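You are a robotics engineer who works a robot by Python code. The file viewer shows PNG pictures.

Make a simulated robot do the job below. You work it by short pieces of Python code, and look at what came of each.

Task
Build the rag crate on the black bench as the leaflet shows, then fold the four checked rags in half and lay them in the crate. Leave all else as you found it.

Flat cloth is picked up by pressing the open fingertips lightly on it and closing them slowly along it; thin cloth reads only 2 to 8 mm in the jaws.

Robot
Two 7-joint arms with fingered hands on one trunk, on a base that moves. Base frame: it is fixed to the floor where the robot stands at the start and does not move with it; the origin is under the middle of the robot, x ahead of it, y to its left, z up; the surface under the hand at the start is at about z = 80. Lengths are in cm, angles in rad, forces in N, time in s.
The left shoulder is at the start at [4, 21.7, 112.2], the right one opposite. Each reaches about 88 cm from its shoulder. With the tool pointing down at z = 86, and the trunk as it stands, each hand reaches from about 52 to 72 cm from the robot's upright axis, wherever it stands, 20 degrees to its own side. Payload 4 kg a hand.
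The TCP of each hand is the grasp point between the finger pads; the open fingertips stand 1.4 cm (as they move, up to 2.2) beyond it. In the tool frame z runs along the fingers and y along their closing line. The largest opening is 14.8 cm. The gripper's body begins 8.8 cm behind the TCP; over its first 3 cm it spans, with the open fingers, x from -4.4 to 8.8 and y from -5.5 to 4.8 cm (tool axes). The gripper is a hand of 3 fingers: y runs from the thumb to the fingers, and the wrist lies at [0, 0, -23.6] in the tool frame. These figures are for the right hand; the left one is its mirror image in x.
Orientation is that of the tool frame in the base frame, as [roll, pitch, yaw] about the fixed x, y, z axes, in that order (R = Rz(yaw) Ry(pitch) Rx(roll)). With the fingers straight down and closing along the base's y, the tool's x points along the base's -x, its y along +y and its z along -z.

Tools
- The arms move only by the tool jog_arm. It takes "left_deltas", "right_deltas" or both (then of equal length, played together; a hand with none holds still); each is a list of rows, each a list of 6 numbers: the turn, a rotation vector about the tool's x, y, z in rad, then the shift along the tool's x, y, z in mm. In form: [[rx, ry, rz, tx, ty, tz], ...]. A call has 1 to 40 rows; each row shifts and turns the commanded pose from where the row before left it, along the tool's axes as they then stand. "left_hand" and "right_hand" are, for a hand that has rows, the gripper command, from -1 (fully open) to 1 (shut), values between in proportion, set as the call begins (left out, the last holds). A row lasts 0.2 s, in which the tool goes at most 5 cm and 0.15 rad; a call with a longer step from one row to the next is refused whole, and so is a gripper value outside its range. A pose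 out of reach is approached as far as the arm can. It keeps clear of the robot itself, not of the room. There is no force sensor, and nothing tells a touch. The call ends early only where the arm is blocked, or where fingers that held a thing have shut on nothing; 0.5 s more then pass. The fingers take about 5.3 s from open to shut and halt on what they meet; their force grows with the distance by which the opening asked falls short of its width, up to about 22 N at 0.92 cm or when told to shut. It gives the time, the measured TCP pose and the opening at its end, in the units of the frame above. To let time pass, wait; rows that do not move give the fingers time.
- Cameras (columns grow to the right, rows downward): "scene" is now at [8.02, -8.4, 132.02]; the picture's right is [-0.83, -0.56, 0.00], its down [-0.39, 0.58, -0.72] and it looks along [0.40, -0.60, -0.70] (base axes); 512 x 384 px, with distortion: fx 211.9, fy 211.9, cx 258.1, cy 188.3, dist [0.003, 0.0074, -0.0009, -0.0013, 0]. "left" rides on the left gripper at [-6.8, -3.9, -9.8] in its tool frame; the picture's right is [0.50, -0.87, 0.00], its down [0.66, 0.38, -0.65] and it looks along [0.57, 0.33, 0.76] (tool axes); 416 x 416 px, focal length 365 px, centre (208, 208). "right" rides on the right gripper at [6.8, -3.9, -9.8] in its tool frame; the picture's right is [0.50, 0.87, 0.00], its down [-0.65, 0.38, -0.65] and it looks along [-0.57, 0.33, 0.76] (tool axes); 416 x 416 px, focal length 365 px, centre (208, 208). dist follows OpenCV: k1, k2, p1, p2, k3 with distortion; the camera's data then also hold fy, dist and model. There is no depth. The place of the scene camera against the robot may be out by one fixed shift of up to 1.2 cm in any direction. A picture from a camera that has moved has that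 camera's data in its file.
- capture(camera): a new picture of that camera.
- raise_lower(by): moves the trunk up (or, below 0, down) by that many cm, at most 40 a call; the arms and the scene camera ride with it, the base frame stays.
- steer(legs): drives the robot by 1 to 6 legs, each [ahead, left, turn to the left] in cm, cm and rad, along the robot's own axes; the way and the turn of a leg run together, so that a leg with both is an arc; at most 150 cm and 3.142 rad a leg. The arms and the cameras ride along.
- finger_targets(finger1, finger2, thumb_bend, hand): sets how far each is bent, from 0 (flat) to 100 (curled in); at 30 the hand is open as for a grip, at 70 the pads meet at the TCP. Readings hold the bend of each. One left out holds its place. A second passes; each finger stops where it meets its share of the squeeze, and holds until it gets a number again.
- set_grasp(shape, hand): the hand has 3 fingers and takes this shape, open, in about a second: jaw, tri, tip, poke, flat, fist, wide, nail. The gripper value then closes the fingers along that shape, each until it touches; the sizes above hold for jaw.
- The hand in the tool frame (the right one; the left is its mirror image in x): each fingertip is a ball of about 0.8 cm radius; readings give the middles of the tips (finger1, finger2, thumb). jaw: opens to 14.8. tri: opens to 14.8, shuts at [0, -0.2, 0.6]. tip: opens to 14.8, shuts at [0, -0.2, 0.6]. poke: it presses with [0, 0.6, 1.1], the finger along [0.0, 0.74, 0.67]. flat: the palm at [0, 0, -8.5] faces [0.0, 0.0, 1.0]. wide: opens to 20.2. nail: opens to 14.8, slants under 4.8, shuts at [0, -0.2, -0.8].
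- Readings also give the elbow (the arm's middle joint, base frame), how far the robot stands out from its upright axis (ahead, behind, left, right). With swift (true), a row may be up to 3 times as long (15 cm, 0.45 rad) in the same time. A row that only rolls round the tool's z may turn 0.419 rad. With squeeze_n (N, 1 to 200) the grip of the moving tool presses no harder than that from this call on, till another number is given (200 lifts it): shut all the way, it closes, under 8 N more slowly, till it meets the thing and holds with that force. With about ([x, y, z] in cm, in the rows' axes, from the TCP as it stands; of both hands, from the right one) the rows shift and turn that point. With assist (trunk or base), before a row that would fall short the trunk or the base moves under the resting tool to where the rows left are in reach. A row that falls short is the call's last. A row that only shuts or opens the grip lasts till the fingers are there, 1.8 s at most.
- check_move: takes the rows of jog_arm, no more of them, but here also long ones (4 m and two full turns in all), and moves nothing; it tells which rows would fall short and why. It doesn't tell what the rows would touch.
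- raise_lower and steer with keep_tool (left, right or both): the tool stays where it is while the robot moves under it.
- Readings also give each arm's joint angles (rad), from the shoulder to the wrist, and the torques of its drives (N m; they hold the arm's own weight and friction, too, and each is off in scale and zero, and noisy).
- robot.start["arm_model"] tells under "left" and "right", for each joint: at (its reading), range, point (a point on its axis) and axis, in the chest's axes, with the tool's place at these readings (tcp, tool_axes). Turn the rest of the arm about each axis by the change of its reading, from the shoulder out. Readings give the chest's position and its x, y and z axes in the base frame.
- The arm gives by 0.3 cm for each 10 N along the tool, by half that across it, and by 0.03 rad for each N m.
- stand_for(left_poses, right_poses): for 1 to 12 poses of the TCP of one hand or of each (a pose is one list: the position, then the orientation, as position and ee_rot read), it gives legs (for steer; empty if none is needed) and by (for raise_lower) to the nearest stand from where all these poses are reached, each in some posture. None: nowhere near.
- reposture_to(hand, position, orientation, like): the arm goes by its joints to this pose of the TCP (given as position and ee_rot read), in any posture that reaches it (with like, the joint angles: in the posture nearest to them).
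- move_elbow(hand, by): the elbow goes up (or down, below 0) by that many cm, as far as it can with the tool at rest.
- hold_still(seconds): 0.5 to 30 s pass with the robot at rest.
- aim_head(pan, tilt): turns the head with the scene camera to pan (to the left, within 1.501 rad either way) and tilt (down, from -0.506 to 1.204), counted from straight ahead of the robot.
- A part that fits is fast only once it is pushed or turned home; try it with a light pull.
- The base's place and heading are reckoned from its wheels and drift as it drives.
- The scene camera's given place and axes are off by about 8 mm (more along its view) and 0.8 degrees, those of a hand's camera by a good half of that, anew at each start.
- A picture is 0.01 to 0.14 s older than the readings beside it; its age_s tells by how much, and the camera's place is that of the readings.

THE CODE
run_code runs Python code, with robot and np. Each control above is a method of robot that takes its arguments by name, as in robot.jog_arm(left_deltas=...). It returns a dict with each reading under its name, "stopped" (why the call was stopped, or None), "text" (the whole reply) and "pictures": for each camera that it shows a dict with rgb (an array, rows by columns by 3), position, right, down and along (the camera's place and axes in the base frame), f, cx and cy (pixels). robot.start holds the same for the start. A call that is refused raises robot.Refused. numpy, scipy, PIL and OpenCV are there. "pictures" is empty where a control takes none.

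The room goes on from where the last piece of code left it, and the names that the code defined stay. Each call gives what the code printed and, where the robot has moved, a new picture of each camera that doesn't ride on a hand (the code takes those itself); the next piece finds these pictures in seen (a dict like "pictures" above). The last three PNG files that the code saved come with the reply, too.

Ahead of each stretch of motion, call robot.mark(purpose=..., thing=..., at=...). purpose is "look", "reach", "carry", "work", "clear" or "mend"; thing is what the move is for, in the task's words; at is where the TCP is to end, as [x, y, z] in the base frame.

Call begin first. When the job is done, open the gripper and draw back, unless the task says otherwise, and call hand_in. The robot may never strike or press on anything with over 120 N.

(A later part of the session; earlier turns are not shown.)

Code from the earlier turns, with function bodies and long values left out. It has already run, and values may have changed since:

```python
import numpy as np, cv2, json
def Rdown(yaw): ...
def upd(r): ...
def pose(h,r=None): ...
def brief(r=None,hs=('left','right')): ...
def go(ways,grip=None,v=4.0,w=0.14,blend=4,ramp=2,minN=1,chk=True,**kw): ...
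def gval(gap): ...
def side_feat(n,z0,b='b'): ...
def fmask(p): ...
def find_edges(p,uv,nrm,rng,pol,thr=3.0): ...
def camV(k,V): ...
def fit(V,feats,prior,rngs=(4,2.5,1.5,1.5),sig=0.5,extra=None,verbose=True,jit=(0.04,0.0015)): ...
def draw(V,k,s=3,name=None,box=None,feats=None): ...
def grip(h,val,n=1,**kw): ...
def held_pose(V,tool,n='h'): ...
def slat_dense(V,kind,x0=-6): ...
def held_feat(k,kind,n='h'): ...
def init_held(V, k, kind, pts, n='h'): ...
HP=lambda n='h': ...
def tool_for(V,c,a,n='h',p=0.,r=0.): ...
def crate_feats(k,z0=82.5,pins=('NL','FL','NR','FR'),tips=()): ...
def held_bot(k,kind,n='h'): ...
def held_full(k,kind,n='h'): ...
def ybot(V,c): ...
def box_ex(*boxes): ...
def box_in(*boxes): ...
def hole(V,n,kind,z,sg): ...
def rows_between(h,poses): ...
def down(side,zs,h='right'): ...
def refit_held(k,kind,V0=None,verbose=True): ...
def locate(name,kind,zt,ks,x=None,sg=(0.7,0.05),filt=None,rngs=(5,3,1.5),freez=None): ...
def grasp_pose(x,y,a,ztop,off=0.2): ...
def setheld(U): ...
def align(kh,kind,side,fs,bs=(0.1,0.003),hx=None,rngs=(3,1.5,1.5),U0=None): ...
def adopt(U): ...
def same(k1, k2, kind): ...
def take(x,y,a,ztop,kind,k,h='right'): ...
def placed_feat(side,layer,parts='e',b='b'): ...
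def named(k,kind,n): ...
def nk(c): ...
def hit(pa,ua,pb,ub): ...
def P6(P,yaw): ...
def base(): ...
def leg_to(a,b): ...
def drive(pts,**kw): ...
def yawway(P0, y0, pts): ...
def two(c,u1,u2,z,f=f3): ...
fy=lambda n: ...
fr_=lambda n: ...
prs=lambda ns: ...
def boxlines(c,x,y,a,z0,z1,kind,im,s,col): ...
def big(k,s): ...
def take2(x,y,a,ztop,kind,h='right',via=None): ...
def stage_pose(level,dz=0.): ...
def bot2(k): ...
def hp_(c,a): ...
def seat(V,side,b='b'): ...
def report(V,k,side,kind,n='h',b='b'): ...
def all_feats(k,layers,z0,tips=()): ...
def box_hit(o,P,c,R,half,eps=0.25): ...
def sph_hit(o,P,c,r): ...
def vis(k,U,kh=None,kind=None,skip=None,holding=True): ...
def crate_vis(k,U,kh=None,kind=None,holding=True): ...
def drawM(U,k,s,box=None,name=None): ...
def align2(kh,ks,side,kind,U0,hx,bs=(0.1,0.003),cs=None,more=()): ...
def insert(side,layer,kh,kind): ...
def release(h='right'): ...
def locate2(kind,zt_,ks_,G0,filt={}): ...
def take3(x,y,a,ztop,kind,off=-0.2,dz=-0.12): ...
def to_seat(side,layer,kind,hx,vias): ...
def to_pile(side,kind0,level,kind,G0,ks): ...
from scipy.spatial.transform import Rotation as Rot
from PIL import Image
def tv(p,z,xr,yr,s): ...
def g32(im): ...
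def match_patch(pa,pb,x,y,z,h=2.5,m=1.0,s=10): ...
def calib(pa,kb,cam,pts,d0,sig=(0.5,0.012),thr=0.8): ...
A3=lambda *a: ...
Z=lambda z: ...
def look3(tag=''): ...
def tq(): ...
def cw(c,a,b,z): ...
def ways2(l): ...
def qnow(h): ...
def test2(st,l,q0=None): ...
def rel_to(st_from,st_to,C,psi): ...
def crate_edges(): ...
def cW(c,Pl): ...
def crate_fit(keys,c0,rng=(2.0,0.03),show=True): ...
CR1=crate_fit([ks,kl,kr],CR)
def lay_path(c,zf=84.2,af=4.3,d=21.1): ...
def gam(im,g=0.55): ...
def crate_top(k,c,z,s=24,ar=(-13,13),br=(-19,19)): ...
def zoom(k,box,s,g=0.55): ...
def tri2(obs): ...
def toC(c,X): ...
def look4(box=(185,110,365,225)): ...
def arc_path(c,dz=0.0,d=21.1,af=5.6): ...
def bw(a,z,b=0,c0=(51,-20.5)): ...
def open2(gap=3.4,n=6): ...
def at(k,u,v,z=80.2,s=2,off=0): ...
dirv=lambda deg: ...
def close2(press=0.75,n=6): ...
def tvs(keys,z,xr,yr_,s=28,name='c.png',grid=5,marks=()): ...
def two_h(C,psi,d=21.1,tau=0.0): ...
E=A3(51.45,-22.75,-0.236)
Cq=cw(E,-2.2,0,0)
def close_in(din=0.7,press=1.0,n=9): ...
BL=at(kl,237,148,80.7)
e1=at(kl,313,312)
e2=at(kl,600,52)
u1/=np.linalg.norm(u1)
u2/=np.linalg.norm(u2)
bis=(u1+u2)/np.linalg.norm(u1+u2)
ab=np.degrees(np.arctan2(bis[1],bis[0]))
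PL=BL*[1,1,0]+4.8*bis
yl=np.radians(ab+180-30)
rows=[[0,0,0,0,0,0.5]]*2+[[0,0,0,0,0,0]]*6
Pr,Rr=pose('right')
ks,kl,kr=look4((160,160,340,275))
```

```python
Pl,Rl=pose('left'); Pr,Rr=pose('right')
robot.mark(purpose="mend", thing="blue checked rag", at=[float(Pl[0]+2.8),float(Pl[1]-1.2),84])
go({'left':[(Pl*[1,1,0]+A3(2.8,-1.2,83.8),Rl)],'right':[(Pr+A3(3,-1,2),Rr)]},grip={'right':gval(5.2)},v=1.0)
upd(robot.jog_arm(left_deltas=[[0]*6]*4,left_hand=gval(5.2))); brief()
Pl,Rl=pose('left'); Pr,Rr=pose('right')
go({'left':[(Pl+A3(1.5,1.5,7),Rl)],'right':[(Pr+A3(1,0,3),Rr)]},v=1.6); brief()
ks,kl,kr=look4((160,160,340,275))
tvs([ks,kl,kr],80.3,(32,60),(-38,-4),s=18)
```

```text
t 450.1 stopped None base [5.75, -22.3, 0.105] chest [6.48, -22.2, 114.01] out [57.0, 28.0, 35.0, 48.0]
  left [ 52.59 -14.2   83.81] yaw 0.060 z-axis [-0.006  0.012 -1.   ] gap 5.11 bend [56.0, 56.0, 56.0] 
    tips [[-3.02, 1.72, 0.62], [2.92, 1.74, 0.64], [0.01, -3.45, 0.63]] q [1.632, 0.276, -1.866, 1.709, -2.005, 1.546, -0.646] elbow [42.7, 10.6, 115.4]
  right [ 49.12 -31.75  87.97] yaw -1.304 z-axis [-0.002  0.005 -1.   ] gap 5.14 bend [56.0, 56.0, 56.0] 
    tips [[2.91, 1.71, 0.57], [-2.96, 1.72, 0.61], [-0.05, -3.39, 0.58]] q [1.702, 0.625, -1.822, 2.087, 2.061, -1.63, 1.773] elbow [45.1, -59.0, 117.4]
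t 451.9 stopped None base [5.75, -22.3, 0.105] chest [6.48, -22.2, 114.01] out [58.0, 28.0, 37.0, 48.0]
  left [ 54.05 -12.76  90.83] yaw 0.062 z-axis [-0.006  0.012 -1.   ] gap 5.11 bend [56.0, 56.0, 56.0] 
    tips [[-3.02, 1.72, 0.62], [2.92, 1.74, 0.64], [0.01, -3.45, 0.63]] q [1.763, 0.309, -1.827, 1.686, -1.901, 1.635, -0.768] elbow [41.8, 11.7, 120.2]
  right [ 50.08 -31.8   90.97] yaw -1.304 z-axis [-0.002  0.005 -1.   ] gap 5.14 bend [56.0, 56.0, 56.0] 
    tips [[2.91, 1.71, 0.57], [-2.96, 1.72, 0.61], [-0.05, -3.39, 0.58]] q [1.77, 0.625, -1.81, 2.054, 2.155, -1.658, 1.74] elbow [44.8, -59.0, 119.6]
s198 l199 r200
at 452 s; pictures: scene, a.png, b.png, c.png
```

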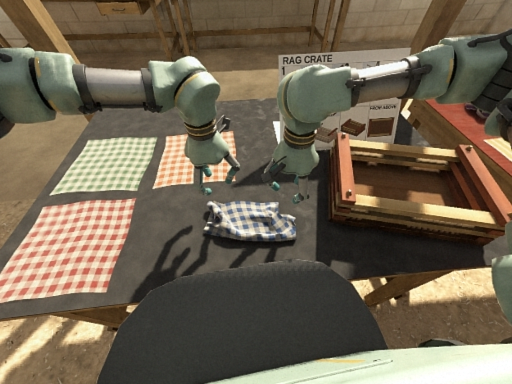

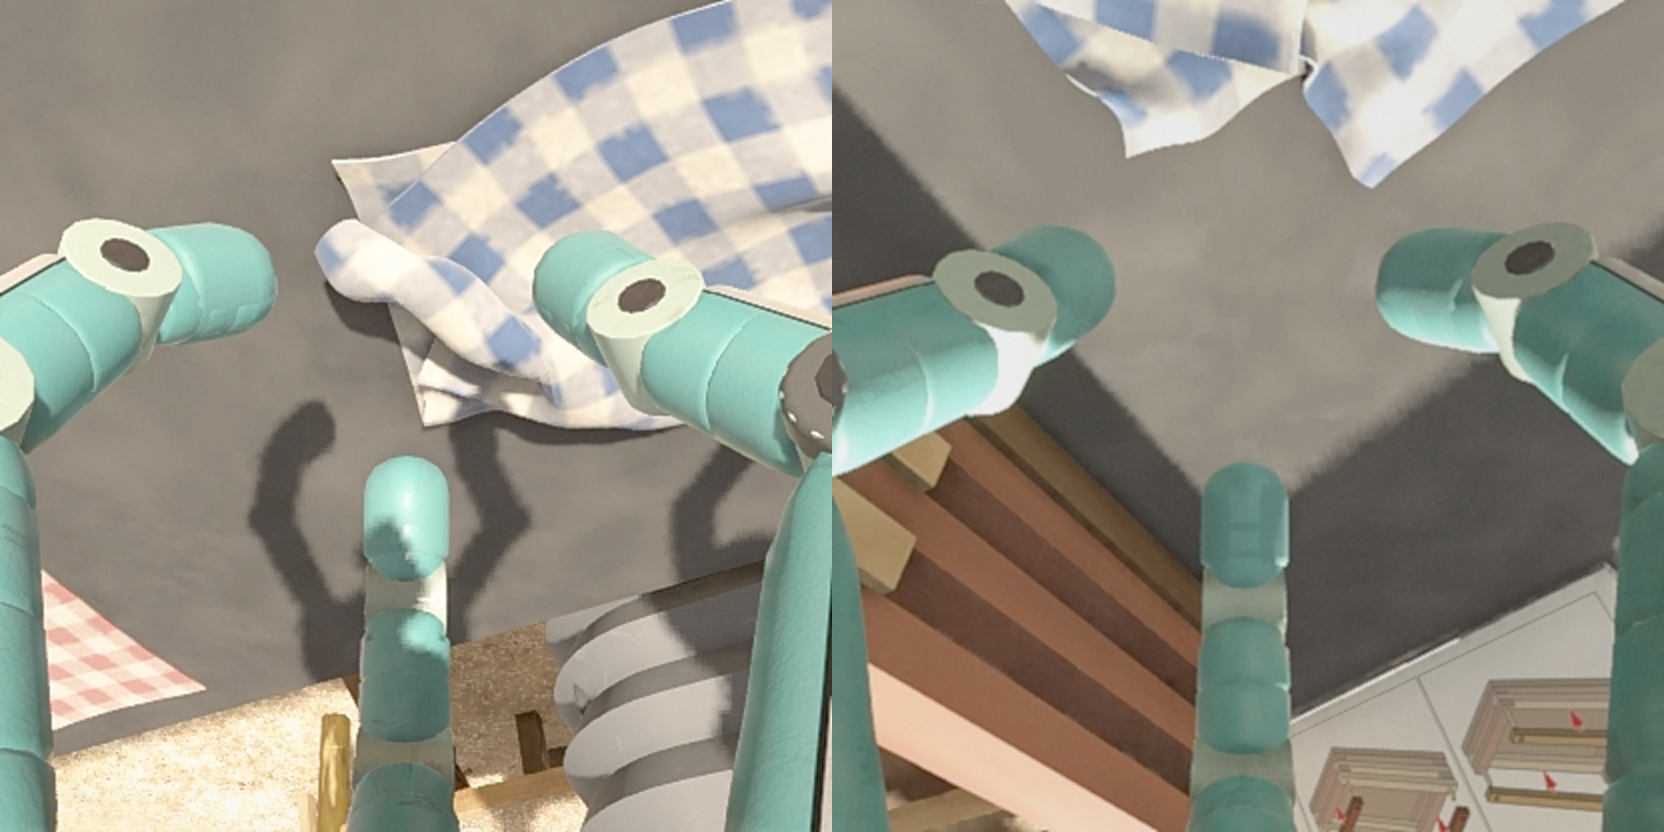

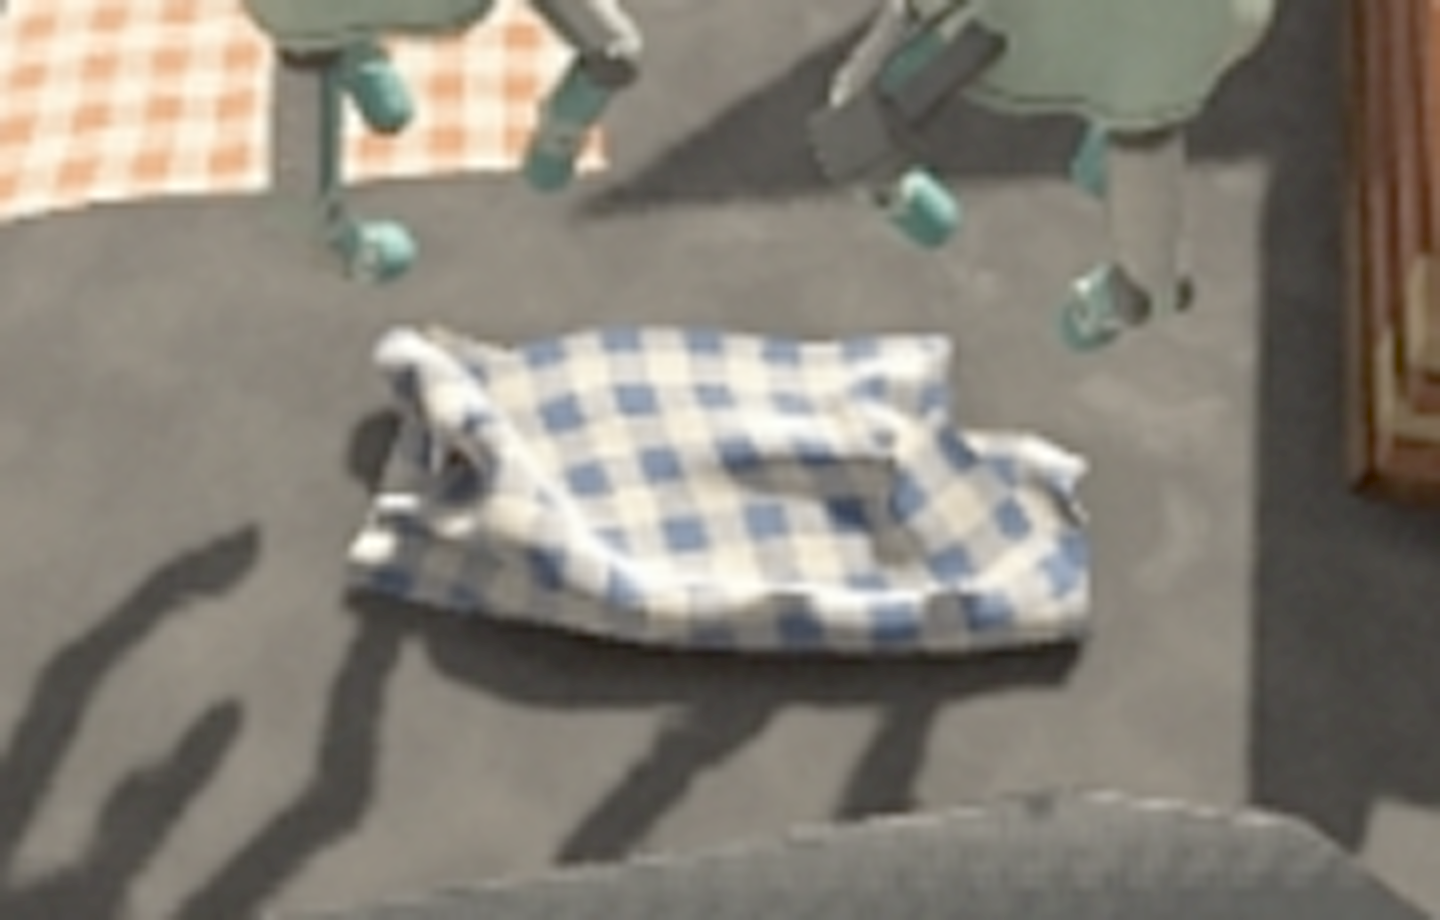

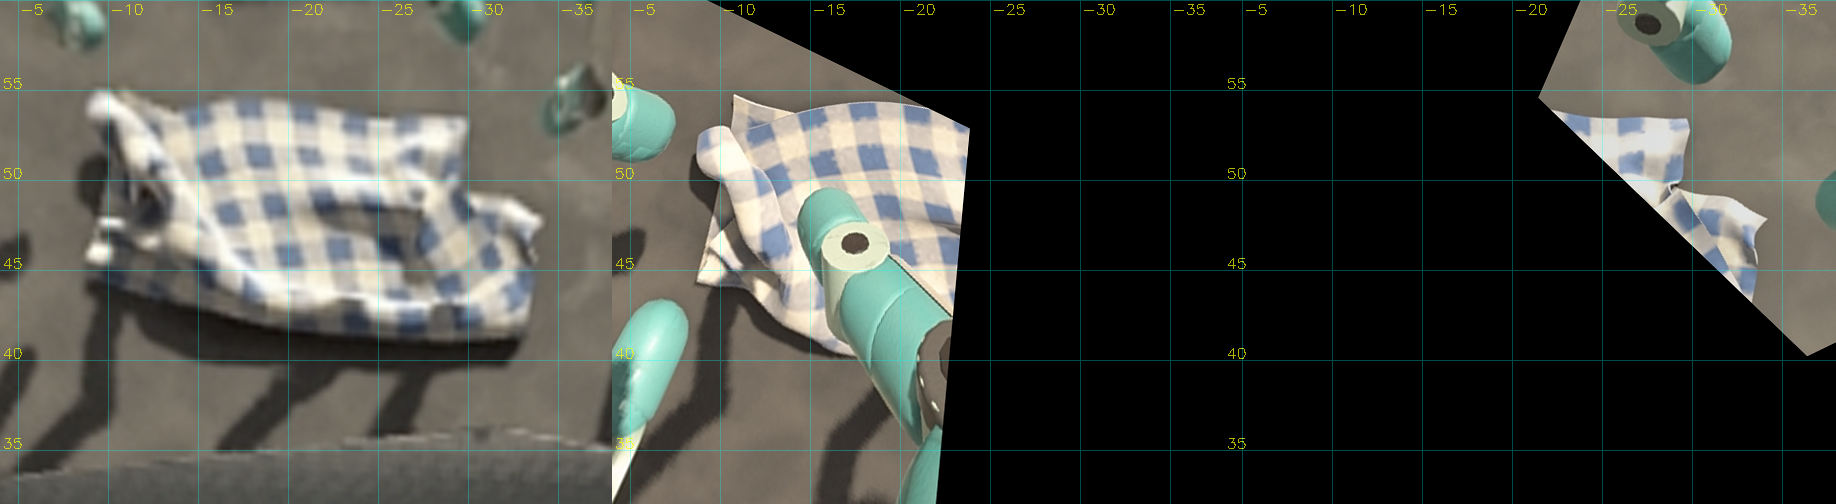

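```python
sc=lambda u,v,b=(160,160),s=8: (b[0]+(u+0.5)/s-0.5,b[1]+(v+0.5)/s-0.5)
hc=lambda u,v,off=0: ((u-off+0.5)/2-0.5,(v+0.5)/2-0.5)
print('lump',tri2([(kl,*hc(345,245)),(ks,*sc(402,348))]))
print('lump end',tri2([(kl,*hc(318,250)),(ks,*sc(378,355))]))
print('TR',tri2([(kr,*hc(1372,186,832)),(ks,*sc(950,338))]))
print('BR',tri2([(kr,*hc(1127,157,832)),(ks,*sc(1088,466))]))
print('BL',tri2([(kl,*hc(332,160)),(ks,*sc(432,326))]))
Image.fromarray(zoom(kl,(140,60,320,240),6,0.9)).save('a.png')
```

```text
lump (array([ 52.982, -10.236,  81.853]), np.float64(0.06278012132812445))
lump end (array([53.007, -9.306, 81.452]), np.float64(0.0659729162071702))
TR (array([ 53.637, -29.886,  79.806]), np.float64(0.1680677968272999))
BR (array([ 47.965, -34.323,  79.736]), np.float64(0.022755739651838164))
BL (array([ 54.857, -10.858,  80.543]), np.float64(0.014308350824009521))
at 452 s; pictures: a.png
```

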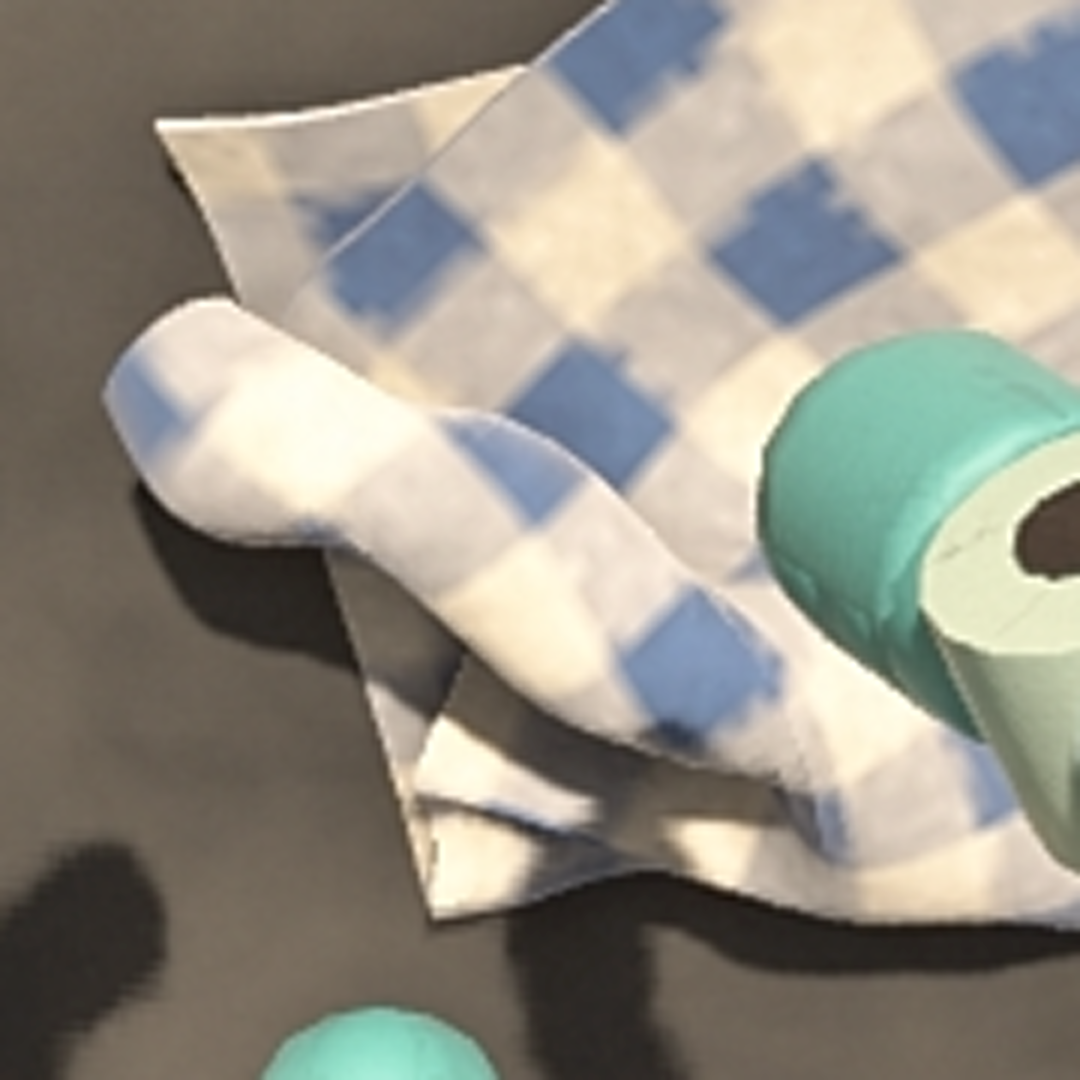

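```python
PL=A3(43.9,-11.2,0); PR=A3(41.6,-30.2,0); yl=np.pi/2-0.22; yr=np.pi/2-0.02
robot.mark(purpose="mend", thing="blue checked rag", at=[41.6,-30.2,81.5])
Pl,Rl=pose('left'); Pr,Rr=pose('right')
go({'left':[((Pl+PL+Z(88))/2,Rdown(0.7)),(PL+Z(85.5),Rdown(yl))],
    'right':[(Pr*0.7+0.3*(PR+Z(88)),Rdown(-0.4)),(Pr*0.3+0.7*(PR+Z(88)),Rdown(0.7)),(PR+Z(85.5),Rdown(yr))]},grip={'left':gval(3.4),'right':gval(3.4)},v=2.0,w=0.145)
brief()
ks,kl,kr=look4((160,160,340,275))
tvs([ks,kl,kr],80.5,(32,60),(-38,-4),s=18,marks=[PL,PR])
```

```text
t 456.9 stopped None base [5.75, -22.3, 0.105] chest [6.44, -22.17, 114.12] out [47.0, 28.0, 41.0, 46.0]
  left [ 43.89 -11.14  85.44] yaw 1.348 z-axis [-0.004 -0.001 -1.   ] gap 3.33 bend [61.0, 61.0, 61.0] 
    tips [[-2.09, 1.18, 0.59], [2.21, 1.17, 0.62], [0.02, -2.48, 0.63]] q [1.545, 0.449, -1.712, 2.108, -2.208, 1.745, 0.803] elbow [40.3, 16.4, 112.9]
  right [ 41.65 -30.19  85.54] yaw 1.554 z-axis [ 0. -0. -1.] gap 3.43 bend [61.0, 61.0, 61.0] 
    tips [[2.13, 1.18, 0.56], [-2.23, 1.26, 0.49], [0.0, -2.53, 0.5]] q [1.299, 0.585, -1.433, 2.32, 2.119, -2.122, -0.585] elbow [44.8, -57.7, 105.9]
s201 l202 r203
at 457 s; pictures: scene, a.png, b.png, c.png
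```

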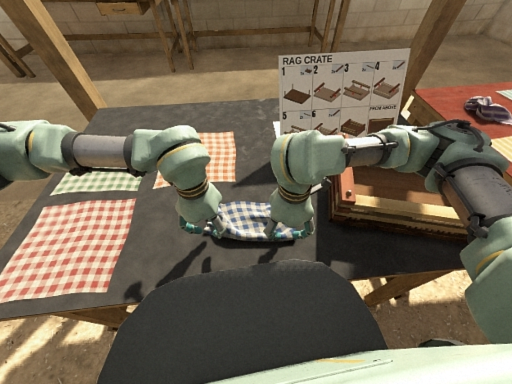

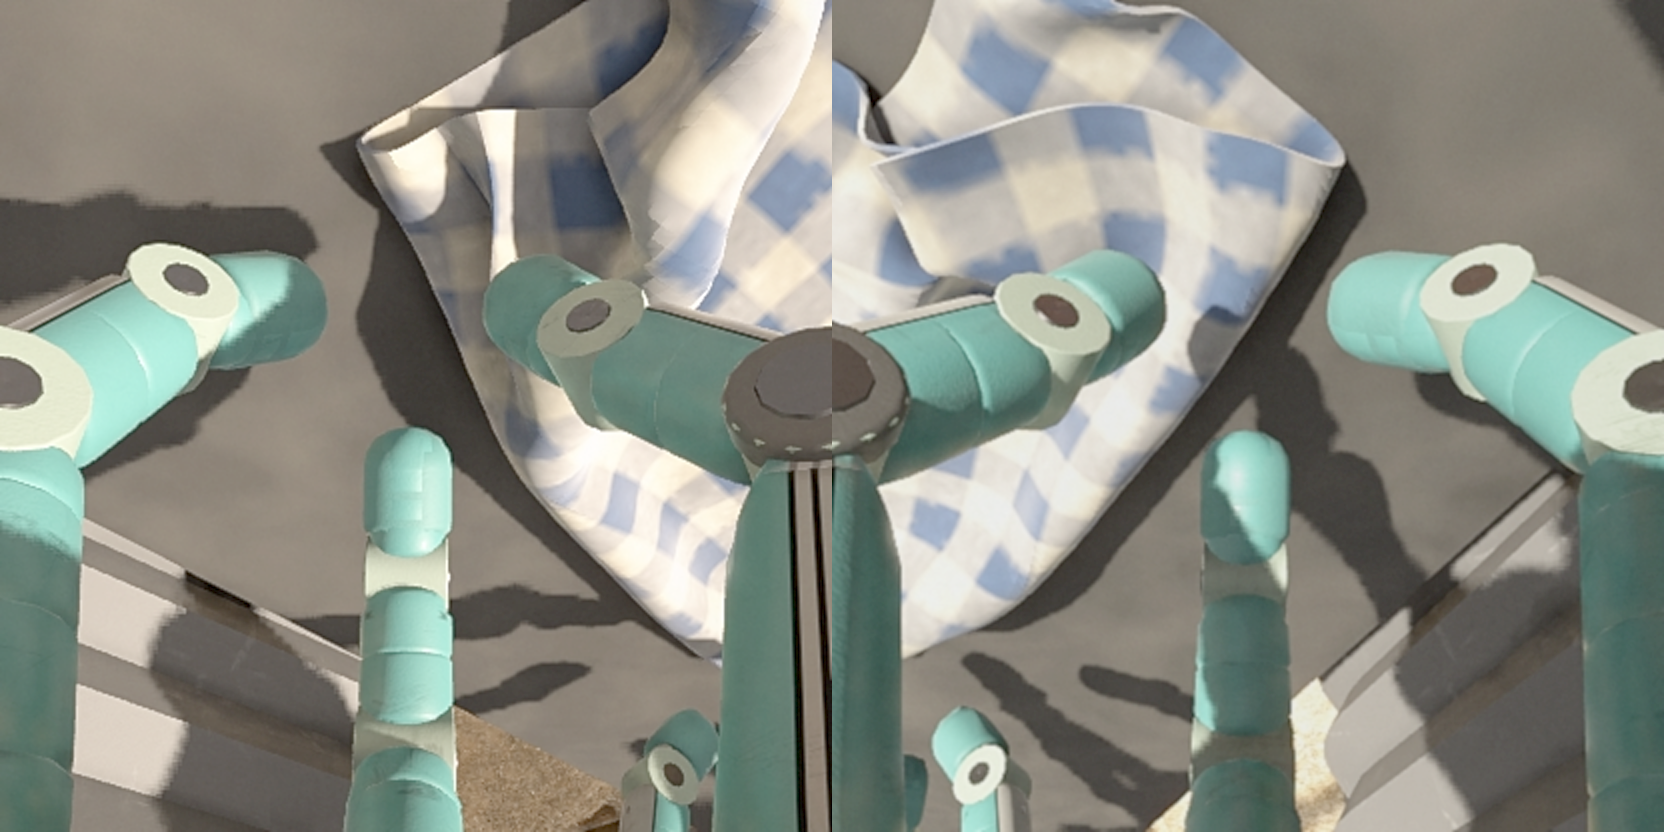

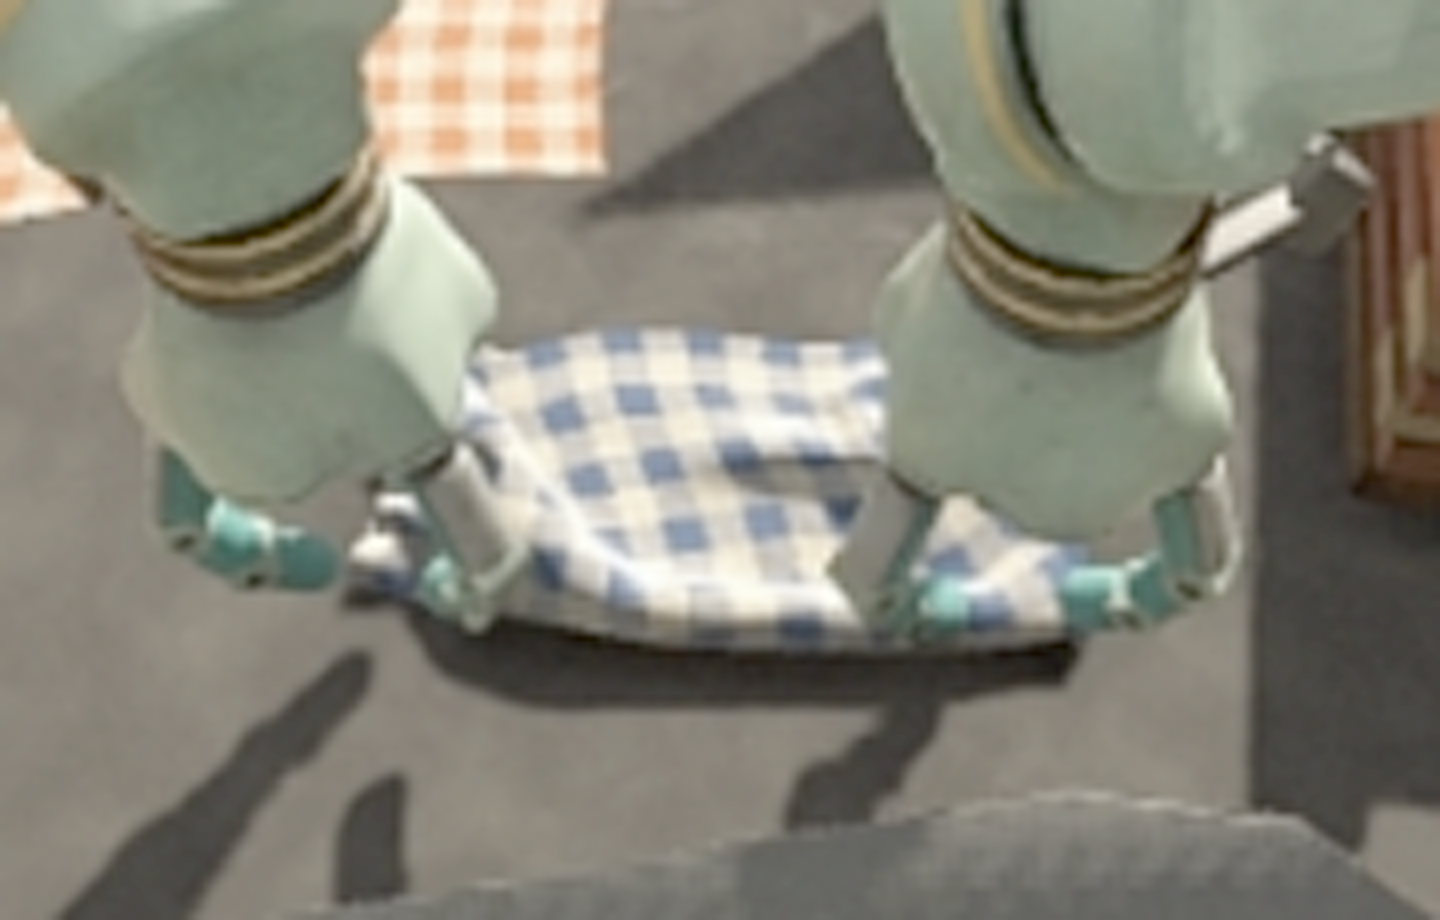

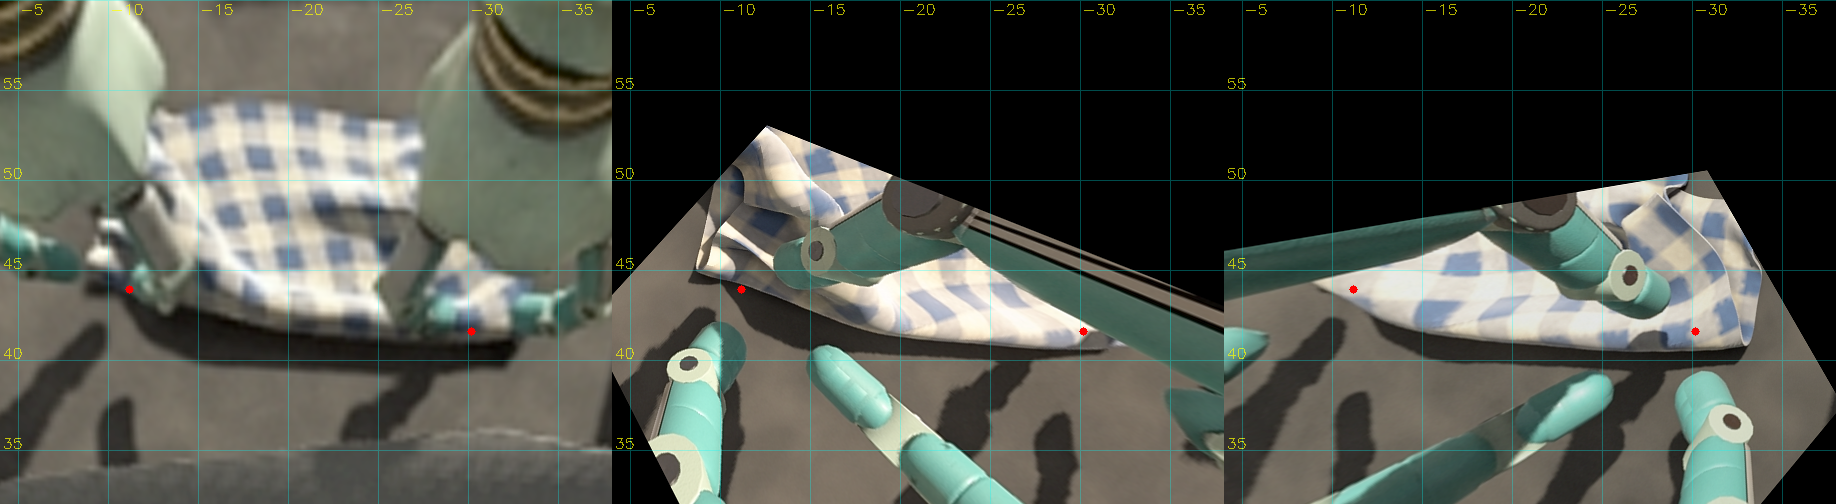

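```python
def Rt_(psi,tau,yaw):
    Rm=Rot.from_euler('z',psi).as_matrix(); return Rm@Rot.from_euler('y',-tau).as_matrix()@Rm.T@Rdown(psi+yaw)
PL=A3(44.0,-11.2,0); PR=A3(40.9,-30.2,0); pl,pr=-0.22,-0.02
RL,RR=Rt_(pl,0.07,np.pi/2),Rt_(pr,0.07,np.pi/2)
go({'left':[(PL+Z(81.5),RL)],'right':[(PR+Z(81.5),RR)]},v=1.0); brief()
k1,k2=nk('left'),nk('right')
SHUT=gval(0.1)
def close_mv(dl,dr,n=6,extra=2,val=None):
    val=SHUT if val is None else val
    rl=[[0,0,0,*map(float,pose('left')[1].T@np.array(dl)*10/n)]]*n+[[0]*6]*extra
    rr=[[0,0,0,*map(float,pose('right')[1].T@np.array(dr)*10/n)]]*n+[[0]*6]*extra
    return upd(robot.jog_arm(left_deltas=rl,right_deltas=rr,left_hand=val,right_hand=val))
close_mv(1.4*dirv(np.degrees(pl))-Z(0.05),1.4*dirv(np.degrees(pr))-Z(0.05)); brief()
ks,kl,kr=look4((160,160,340,275))
Image.fromarray(np.hstack([zoom(k,(0,0,416,416),2,0.7) for k in (k1,k2)])).save('c.png')
```

```text
t 458.9 stopped None base [5.75, -22.3, 0.105] chest [6.33, -22.17, 113.92] out [46.0, 28.0, 42.0, 45.0]
  left [ 43.96 -11.2   81.66] yaw 1.355 z-axis [ 0.07  -0.013 -0.997] gap 3.36 bend [61.0, 61.0, 61.0] 
    tips [[-2.09, 1.18, 0.59], [2.21, 1.17, 0.62], [0.02, -2.48, 0.63]] q [1.475, 0.454, -1.765, 2.142, -2.363, 1.691, 0.888] elbow [40.0, 16.6, 110.1]
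  right [ 40.88 -30.18  81.57] yaw 1.552 z-axis [ 0.069 -0.005 -0.998] gap 3.46 bend [61.0, 61.0, 61.0] 
    tips [[2.2, 1.28, 0.61], [-2.06, 1.35, 0.46], [0.0, -2.53, 0.5]] q [1.185, 0.572, -1.473, 2.361, 1.946, -2.164, -0.527] elbow [43.8, -57.4, 102.1]
t 461.1 stopped None base [5.75, -22.3, 0.105] chest [6.21, -22.17, 113.92] out [48.0, 28.0, 41.0, 46.0]
  left [ 45.13 -11.46  81.8 ] yaw 1.355 z-axis [ 0.065 -0.014 -0.998] gap 0.0 bend [67.0, 67.0, 70.0] 
    tips [[-1.04, 0.66, 0.69], [0.82, 1.0, 0.66], [0.01, -0.43, 0.72]] q [1.478, 0.443, -1.758, 2.089, -2.337, 1.682, 0.848] elbow [40.2, 16.2, 110.3]
  right [ 42.18 -30.12  81.72] yaw 1.554 z-axis [ 0.069 -0.001 -0.998] gap 0.0 bend [68.0, 68.0, 70.0] 
    tips [[0.77, 0.78, 0.74], [-0.68, 0.74, 0.72], [0.02, -0.51, 0.66]] q [1.183, 0.581, -1.447, 2.316, 1.95, -2.154, -0.59] elbow [43.7, -57.7, 102.2]
s206 l207 r208
at 461 s; pictures: scene, a.png, b.png, c.png
```

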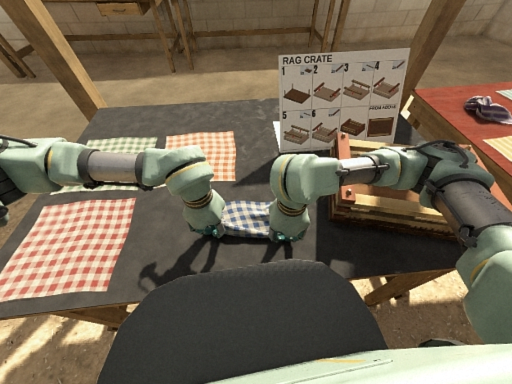

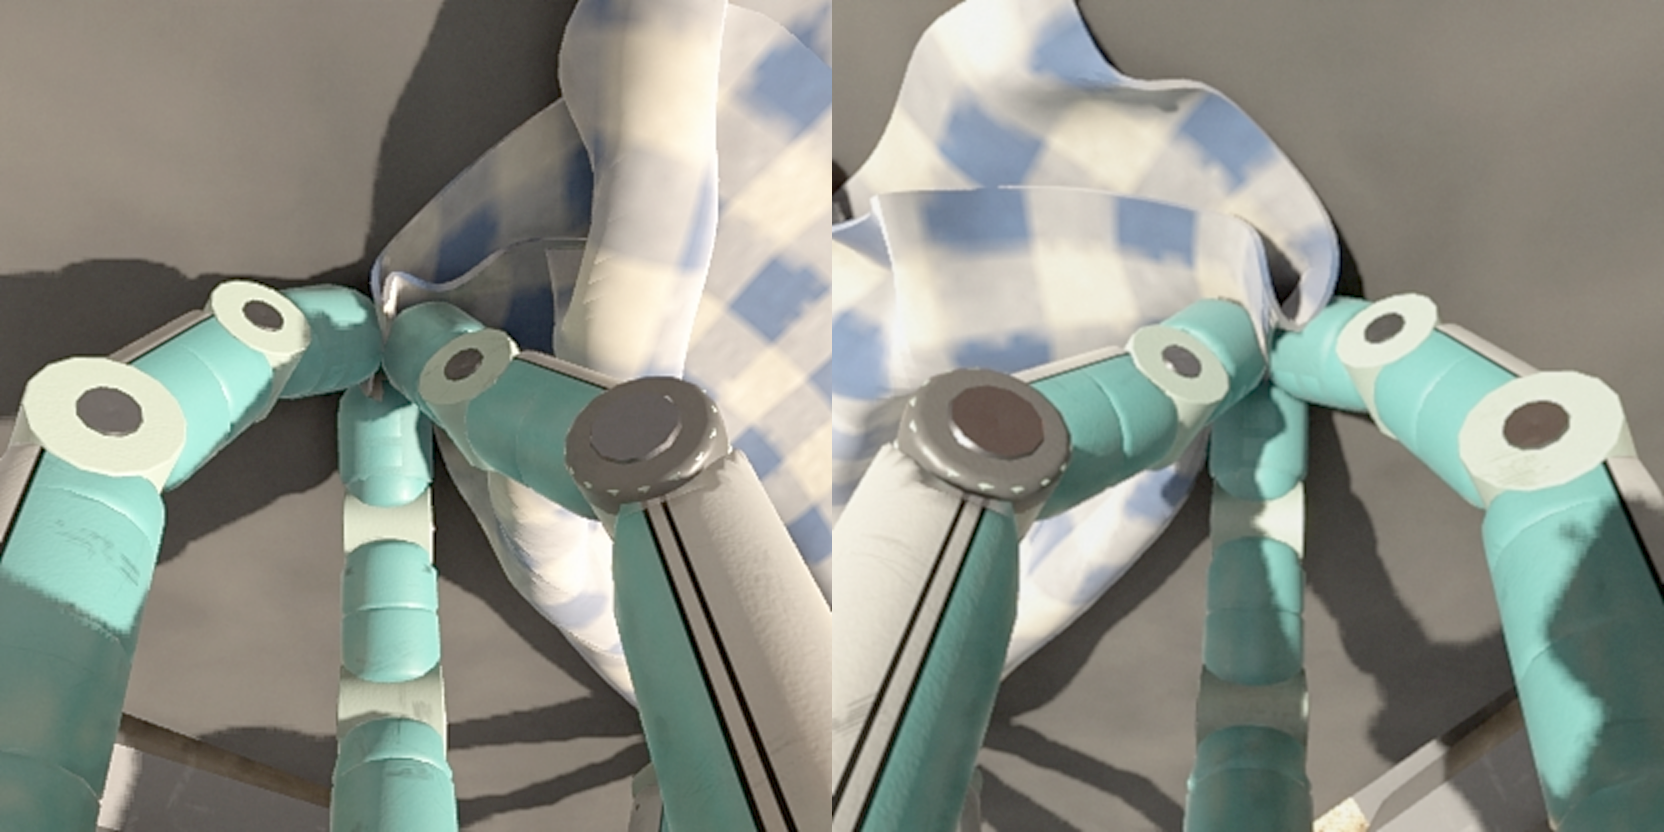

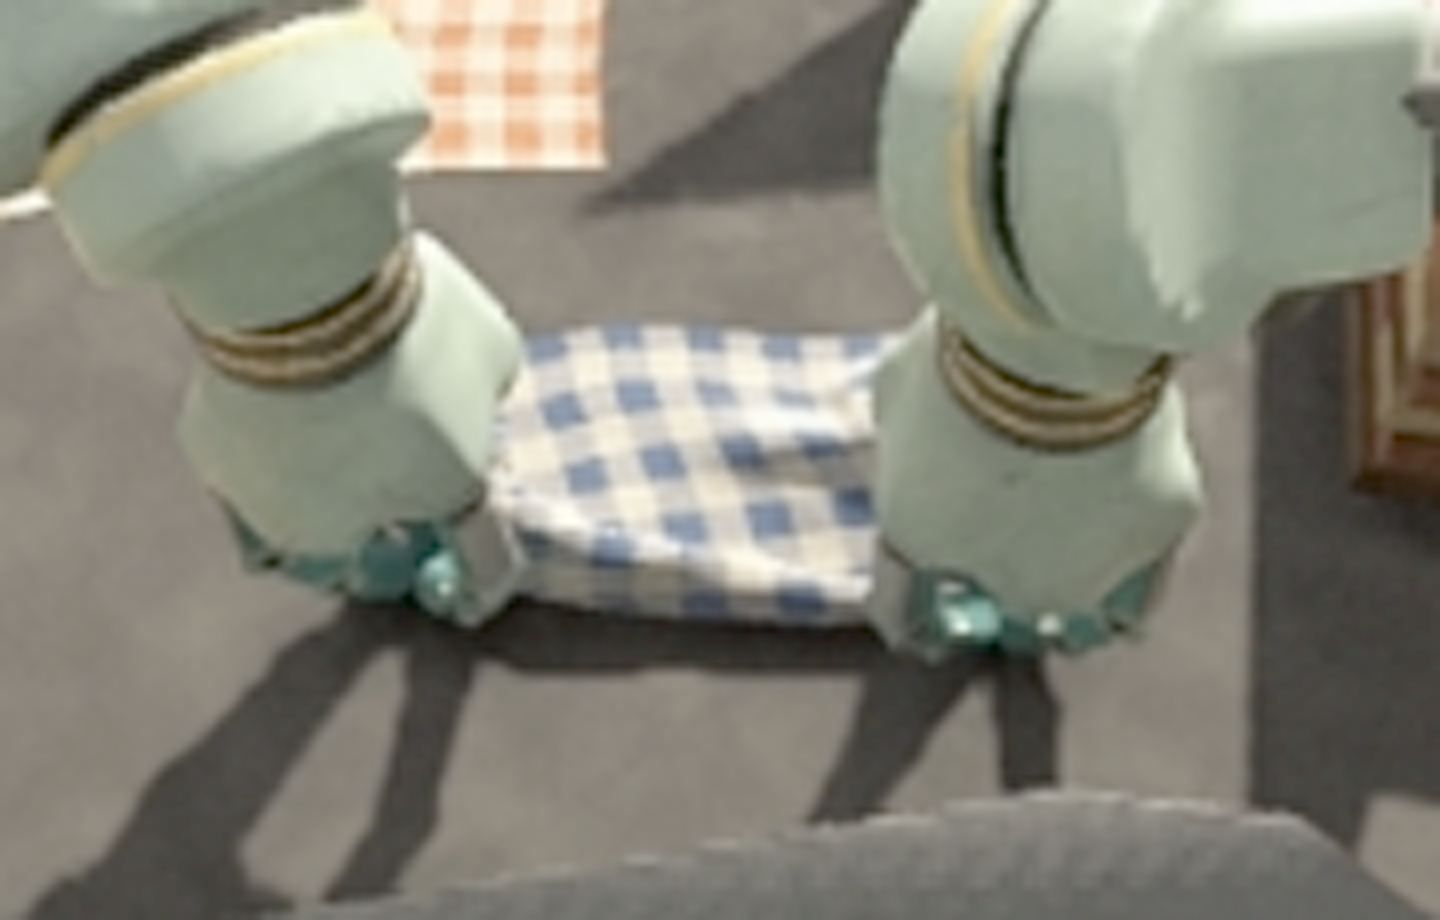

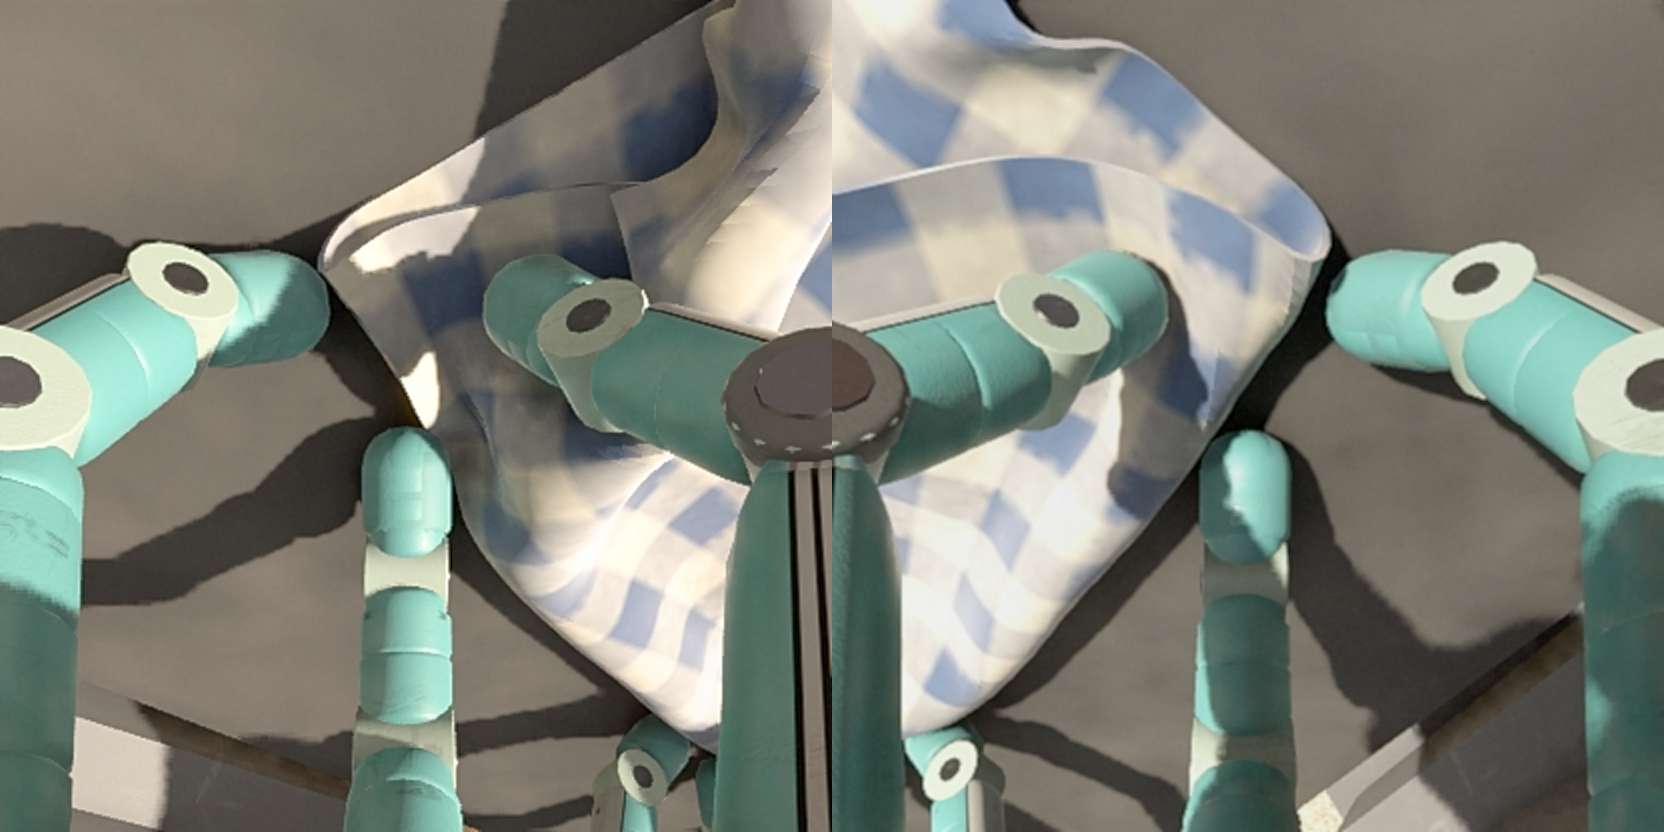

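```python
rows=[[0,0,0,0,0,-1.5]]*2+[[0]*6]
upd(robot.jog_arm(left_deltas=rows,right_deltas=rows,left_hand=1,right_hand=1,squeeze_n=12)); brief()
Pl,Rl=pose('left'); Pr,Rr=pose('right')
go({'left':[(Pl+A3(0.5,0,4.5),Rl)],'right':[(Pr+A3(1,0,4.5),Rr)]},v=1.0); brief()
ks,kl,kr=look4((160,160,340,275))
```

```text
t 463.0 stopped None base [5.75, -22.3, 0.105] chest [6.35, -22.15, 113.92] out [48.0, 28.0, 41.0, 46.0]
  left [ 45.22 -11.45  81.83] yaw 1.355 z-axis [ 0.068 -0.013 -0.998] gap 0.0 bend [67.0, 67.0, 70.0] 
    tips [[-1.04, 0.66, 0.69], [0.81, 0.97, 0.83], [0.01, -0.43, 0.72]] q [1.48, 0.443, -1.758, 2.094, -2.34, 1.684, 0.853] elbow [40.2, 16.2, 110.3]
  right [ 42.26 -30.19  81.76] yaw 1.554 z-axis [ 0.068 -0.003 -0.998] gap 0.0 bend [68.0, 68.0, 70.0] 
    tips [[0.77, 0.78, 0.74], [-0.71, 0.76, 0.77], [0.02, -0.51, 0.66]] q [1.189, 0.581, -1.45, 2.321, 1.95, -2.154, -0.585] elbow [43.8, -57.7, 102.3]
t 464.8 stopped None base [5.75, -22.3, 0.105] chest [6.44, -22.16, 113.91] out [48.0, 28.0, 41.0, 46.0]
  left [ 45.79 -11.48  86.23] yaw 1.353 z-axis [ 0.07  -0.014 -0.997] gap 0.0 bend [67.0, 67.0, 70.0] 
    tips [[-1.04, 0.66, 0.69], [0.76, 0.97, 0.64], [0.01, -0.43, 0.72]] q [1.564, 0.449, -1.703, 2.107, -2.253, 1.735, 0.819] elbow [40.3, 16.4, 113.4]
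  right [ 43.24 -30.25  86.15] yaw 1.552 z-axis [ 0.068 -0.003 -0.998] gap 0.0 bend [68.0, 68.0, 70.0] 
    tips [[0.77, 0.78, 0.74], [-0.71, 0.76, 0.77], [0.02, -0.51, 0.66]] q [1.33, 0.585, -1.443, 2.325, 2.087, -2.138, -0.574] elbow [45.1, -57.7, 106.7]
s209 l210 r211
at 466 s; pictures: scene, a.png, b.png
```

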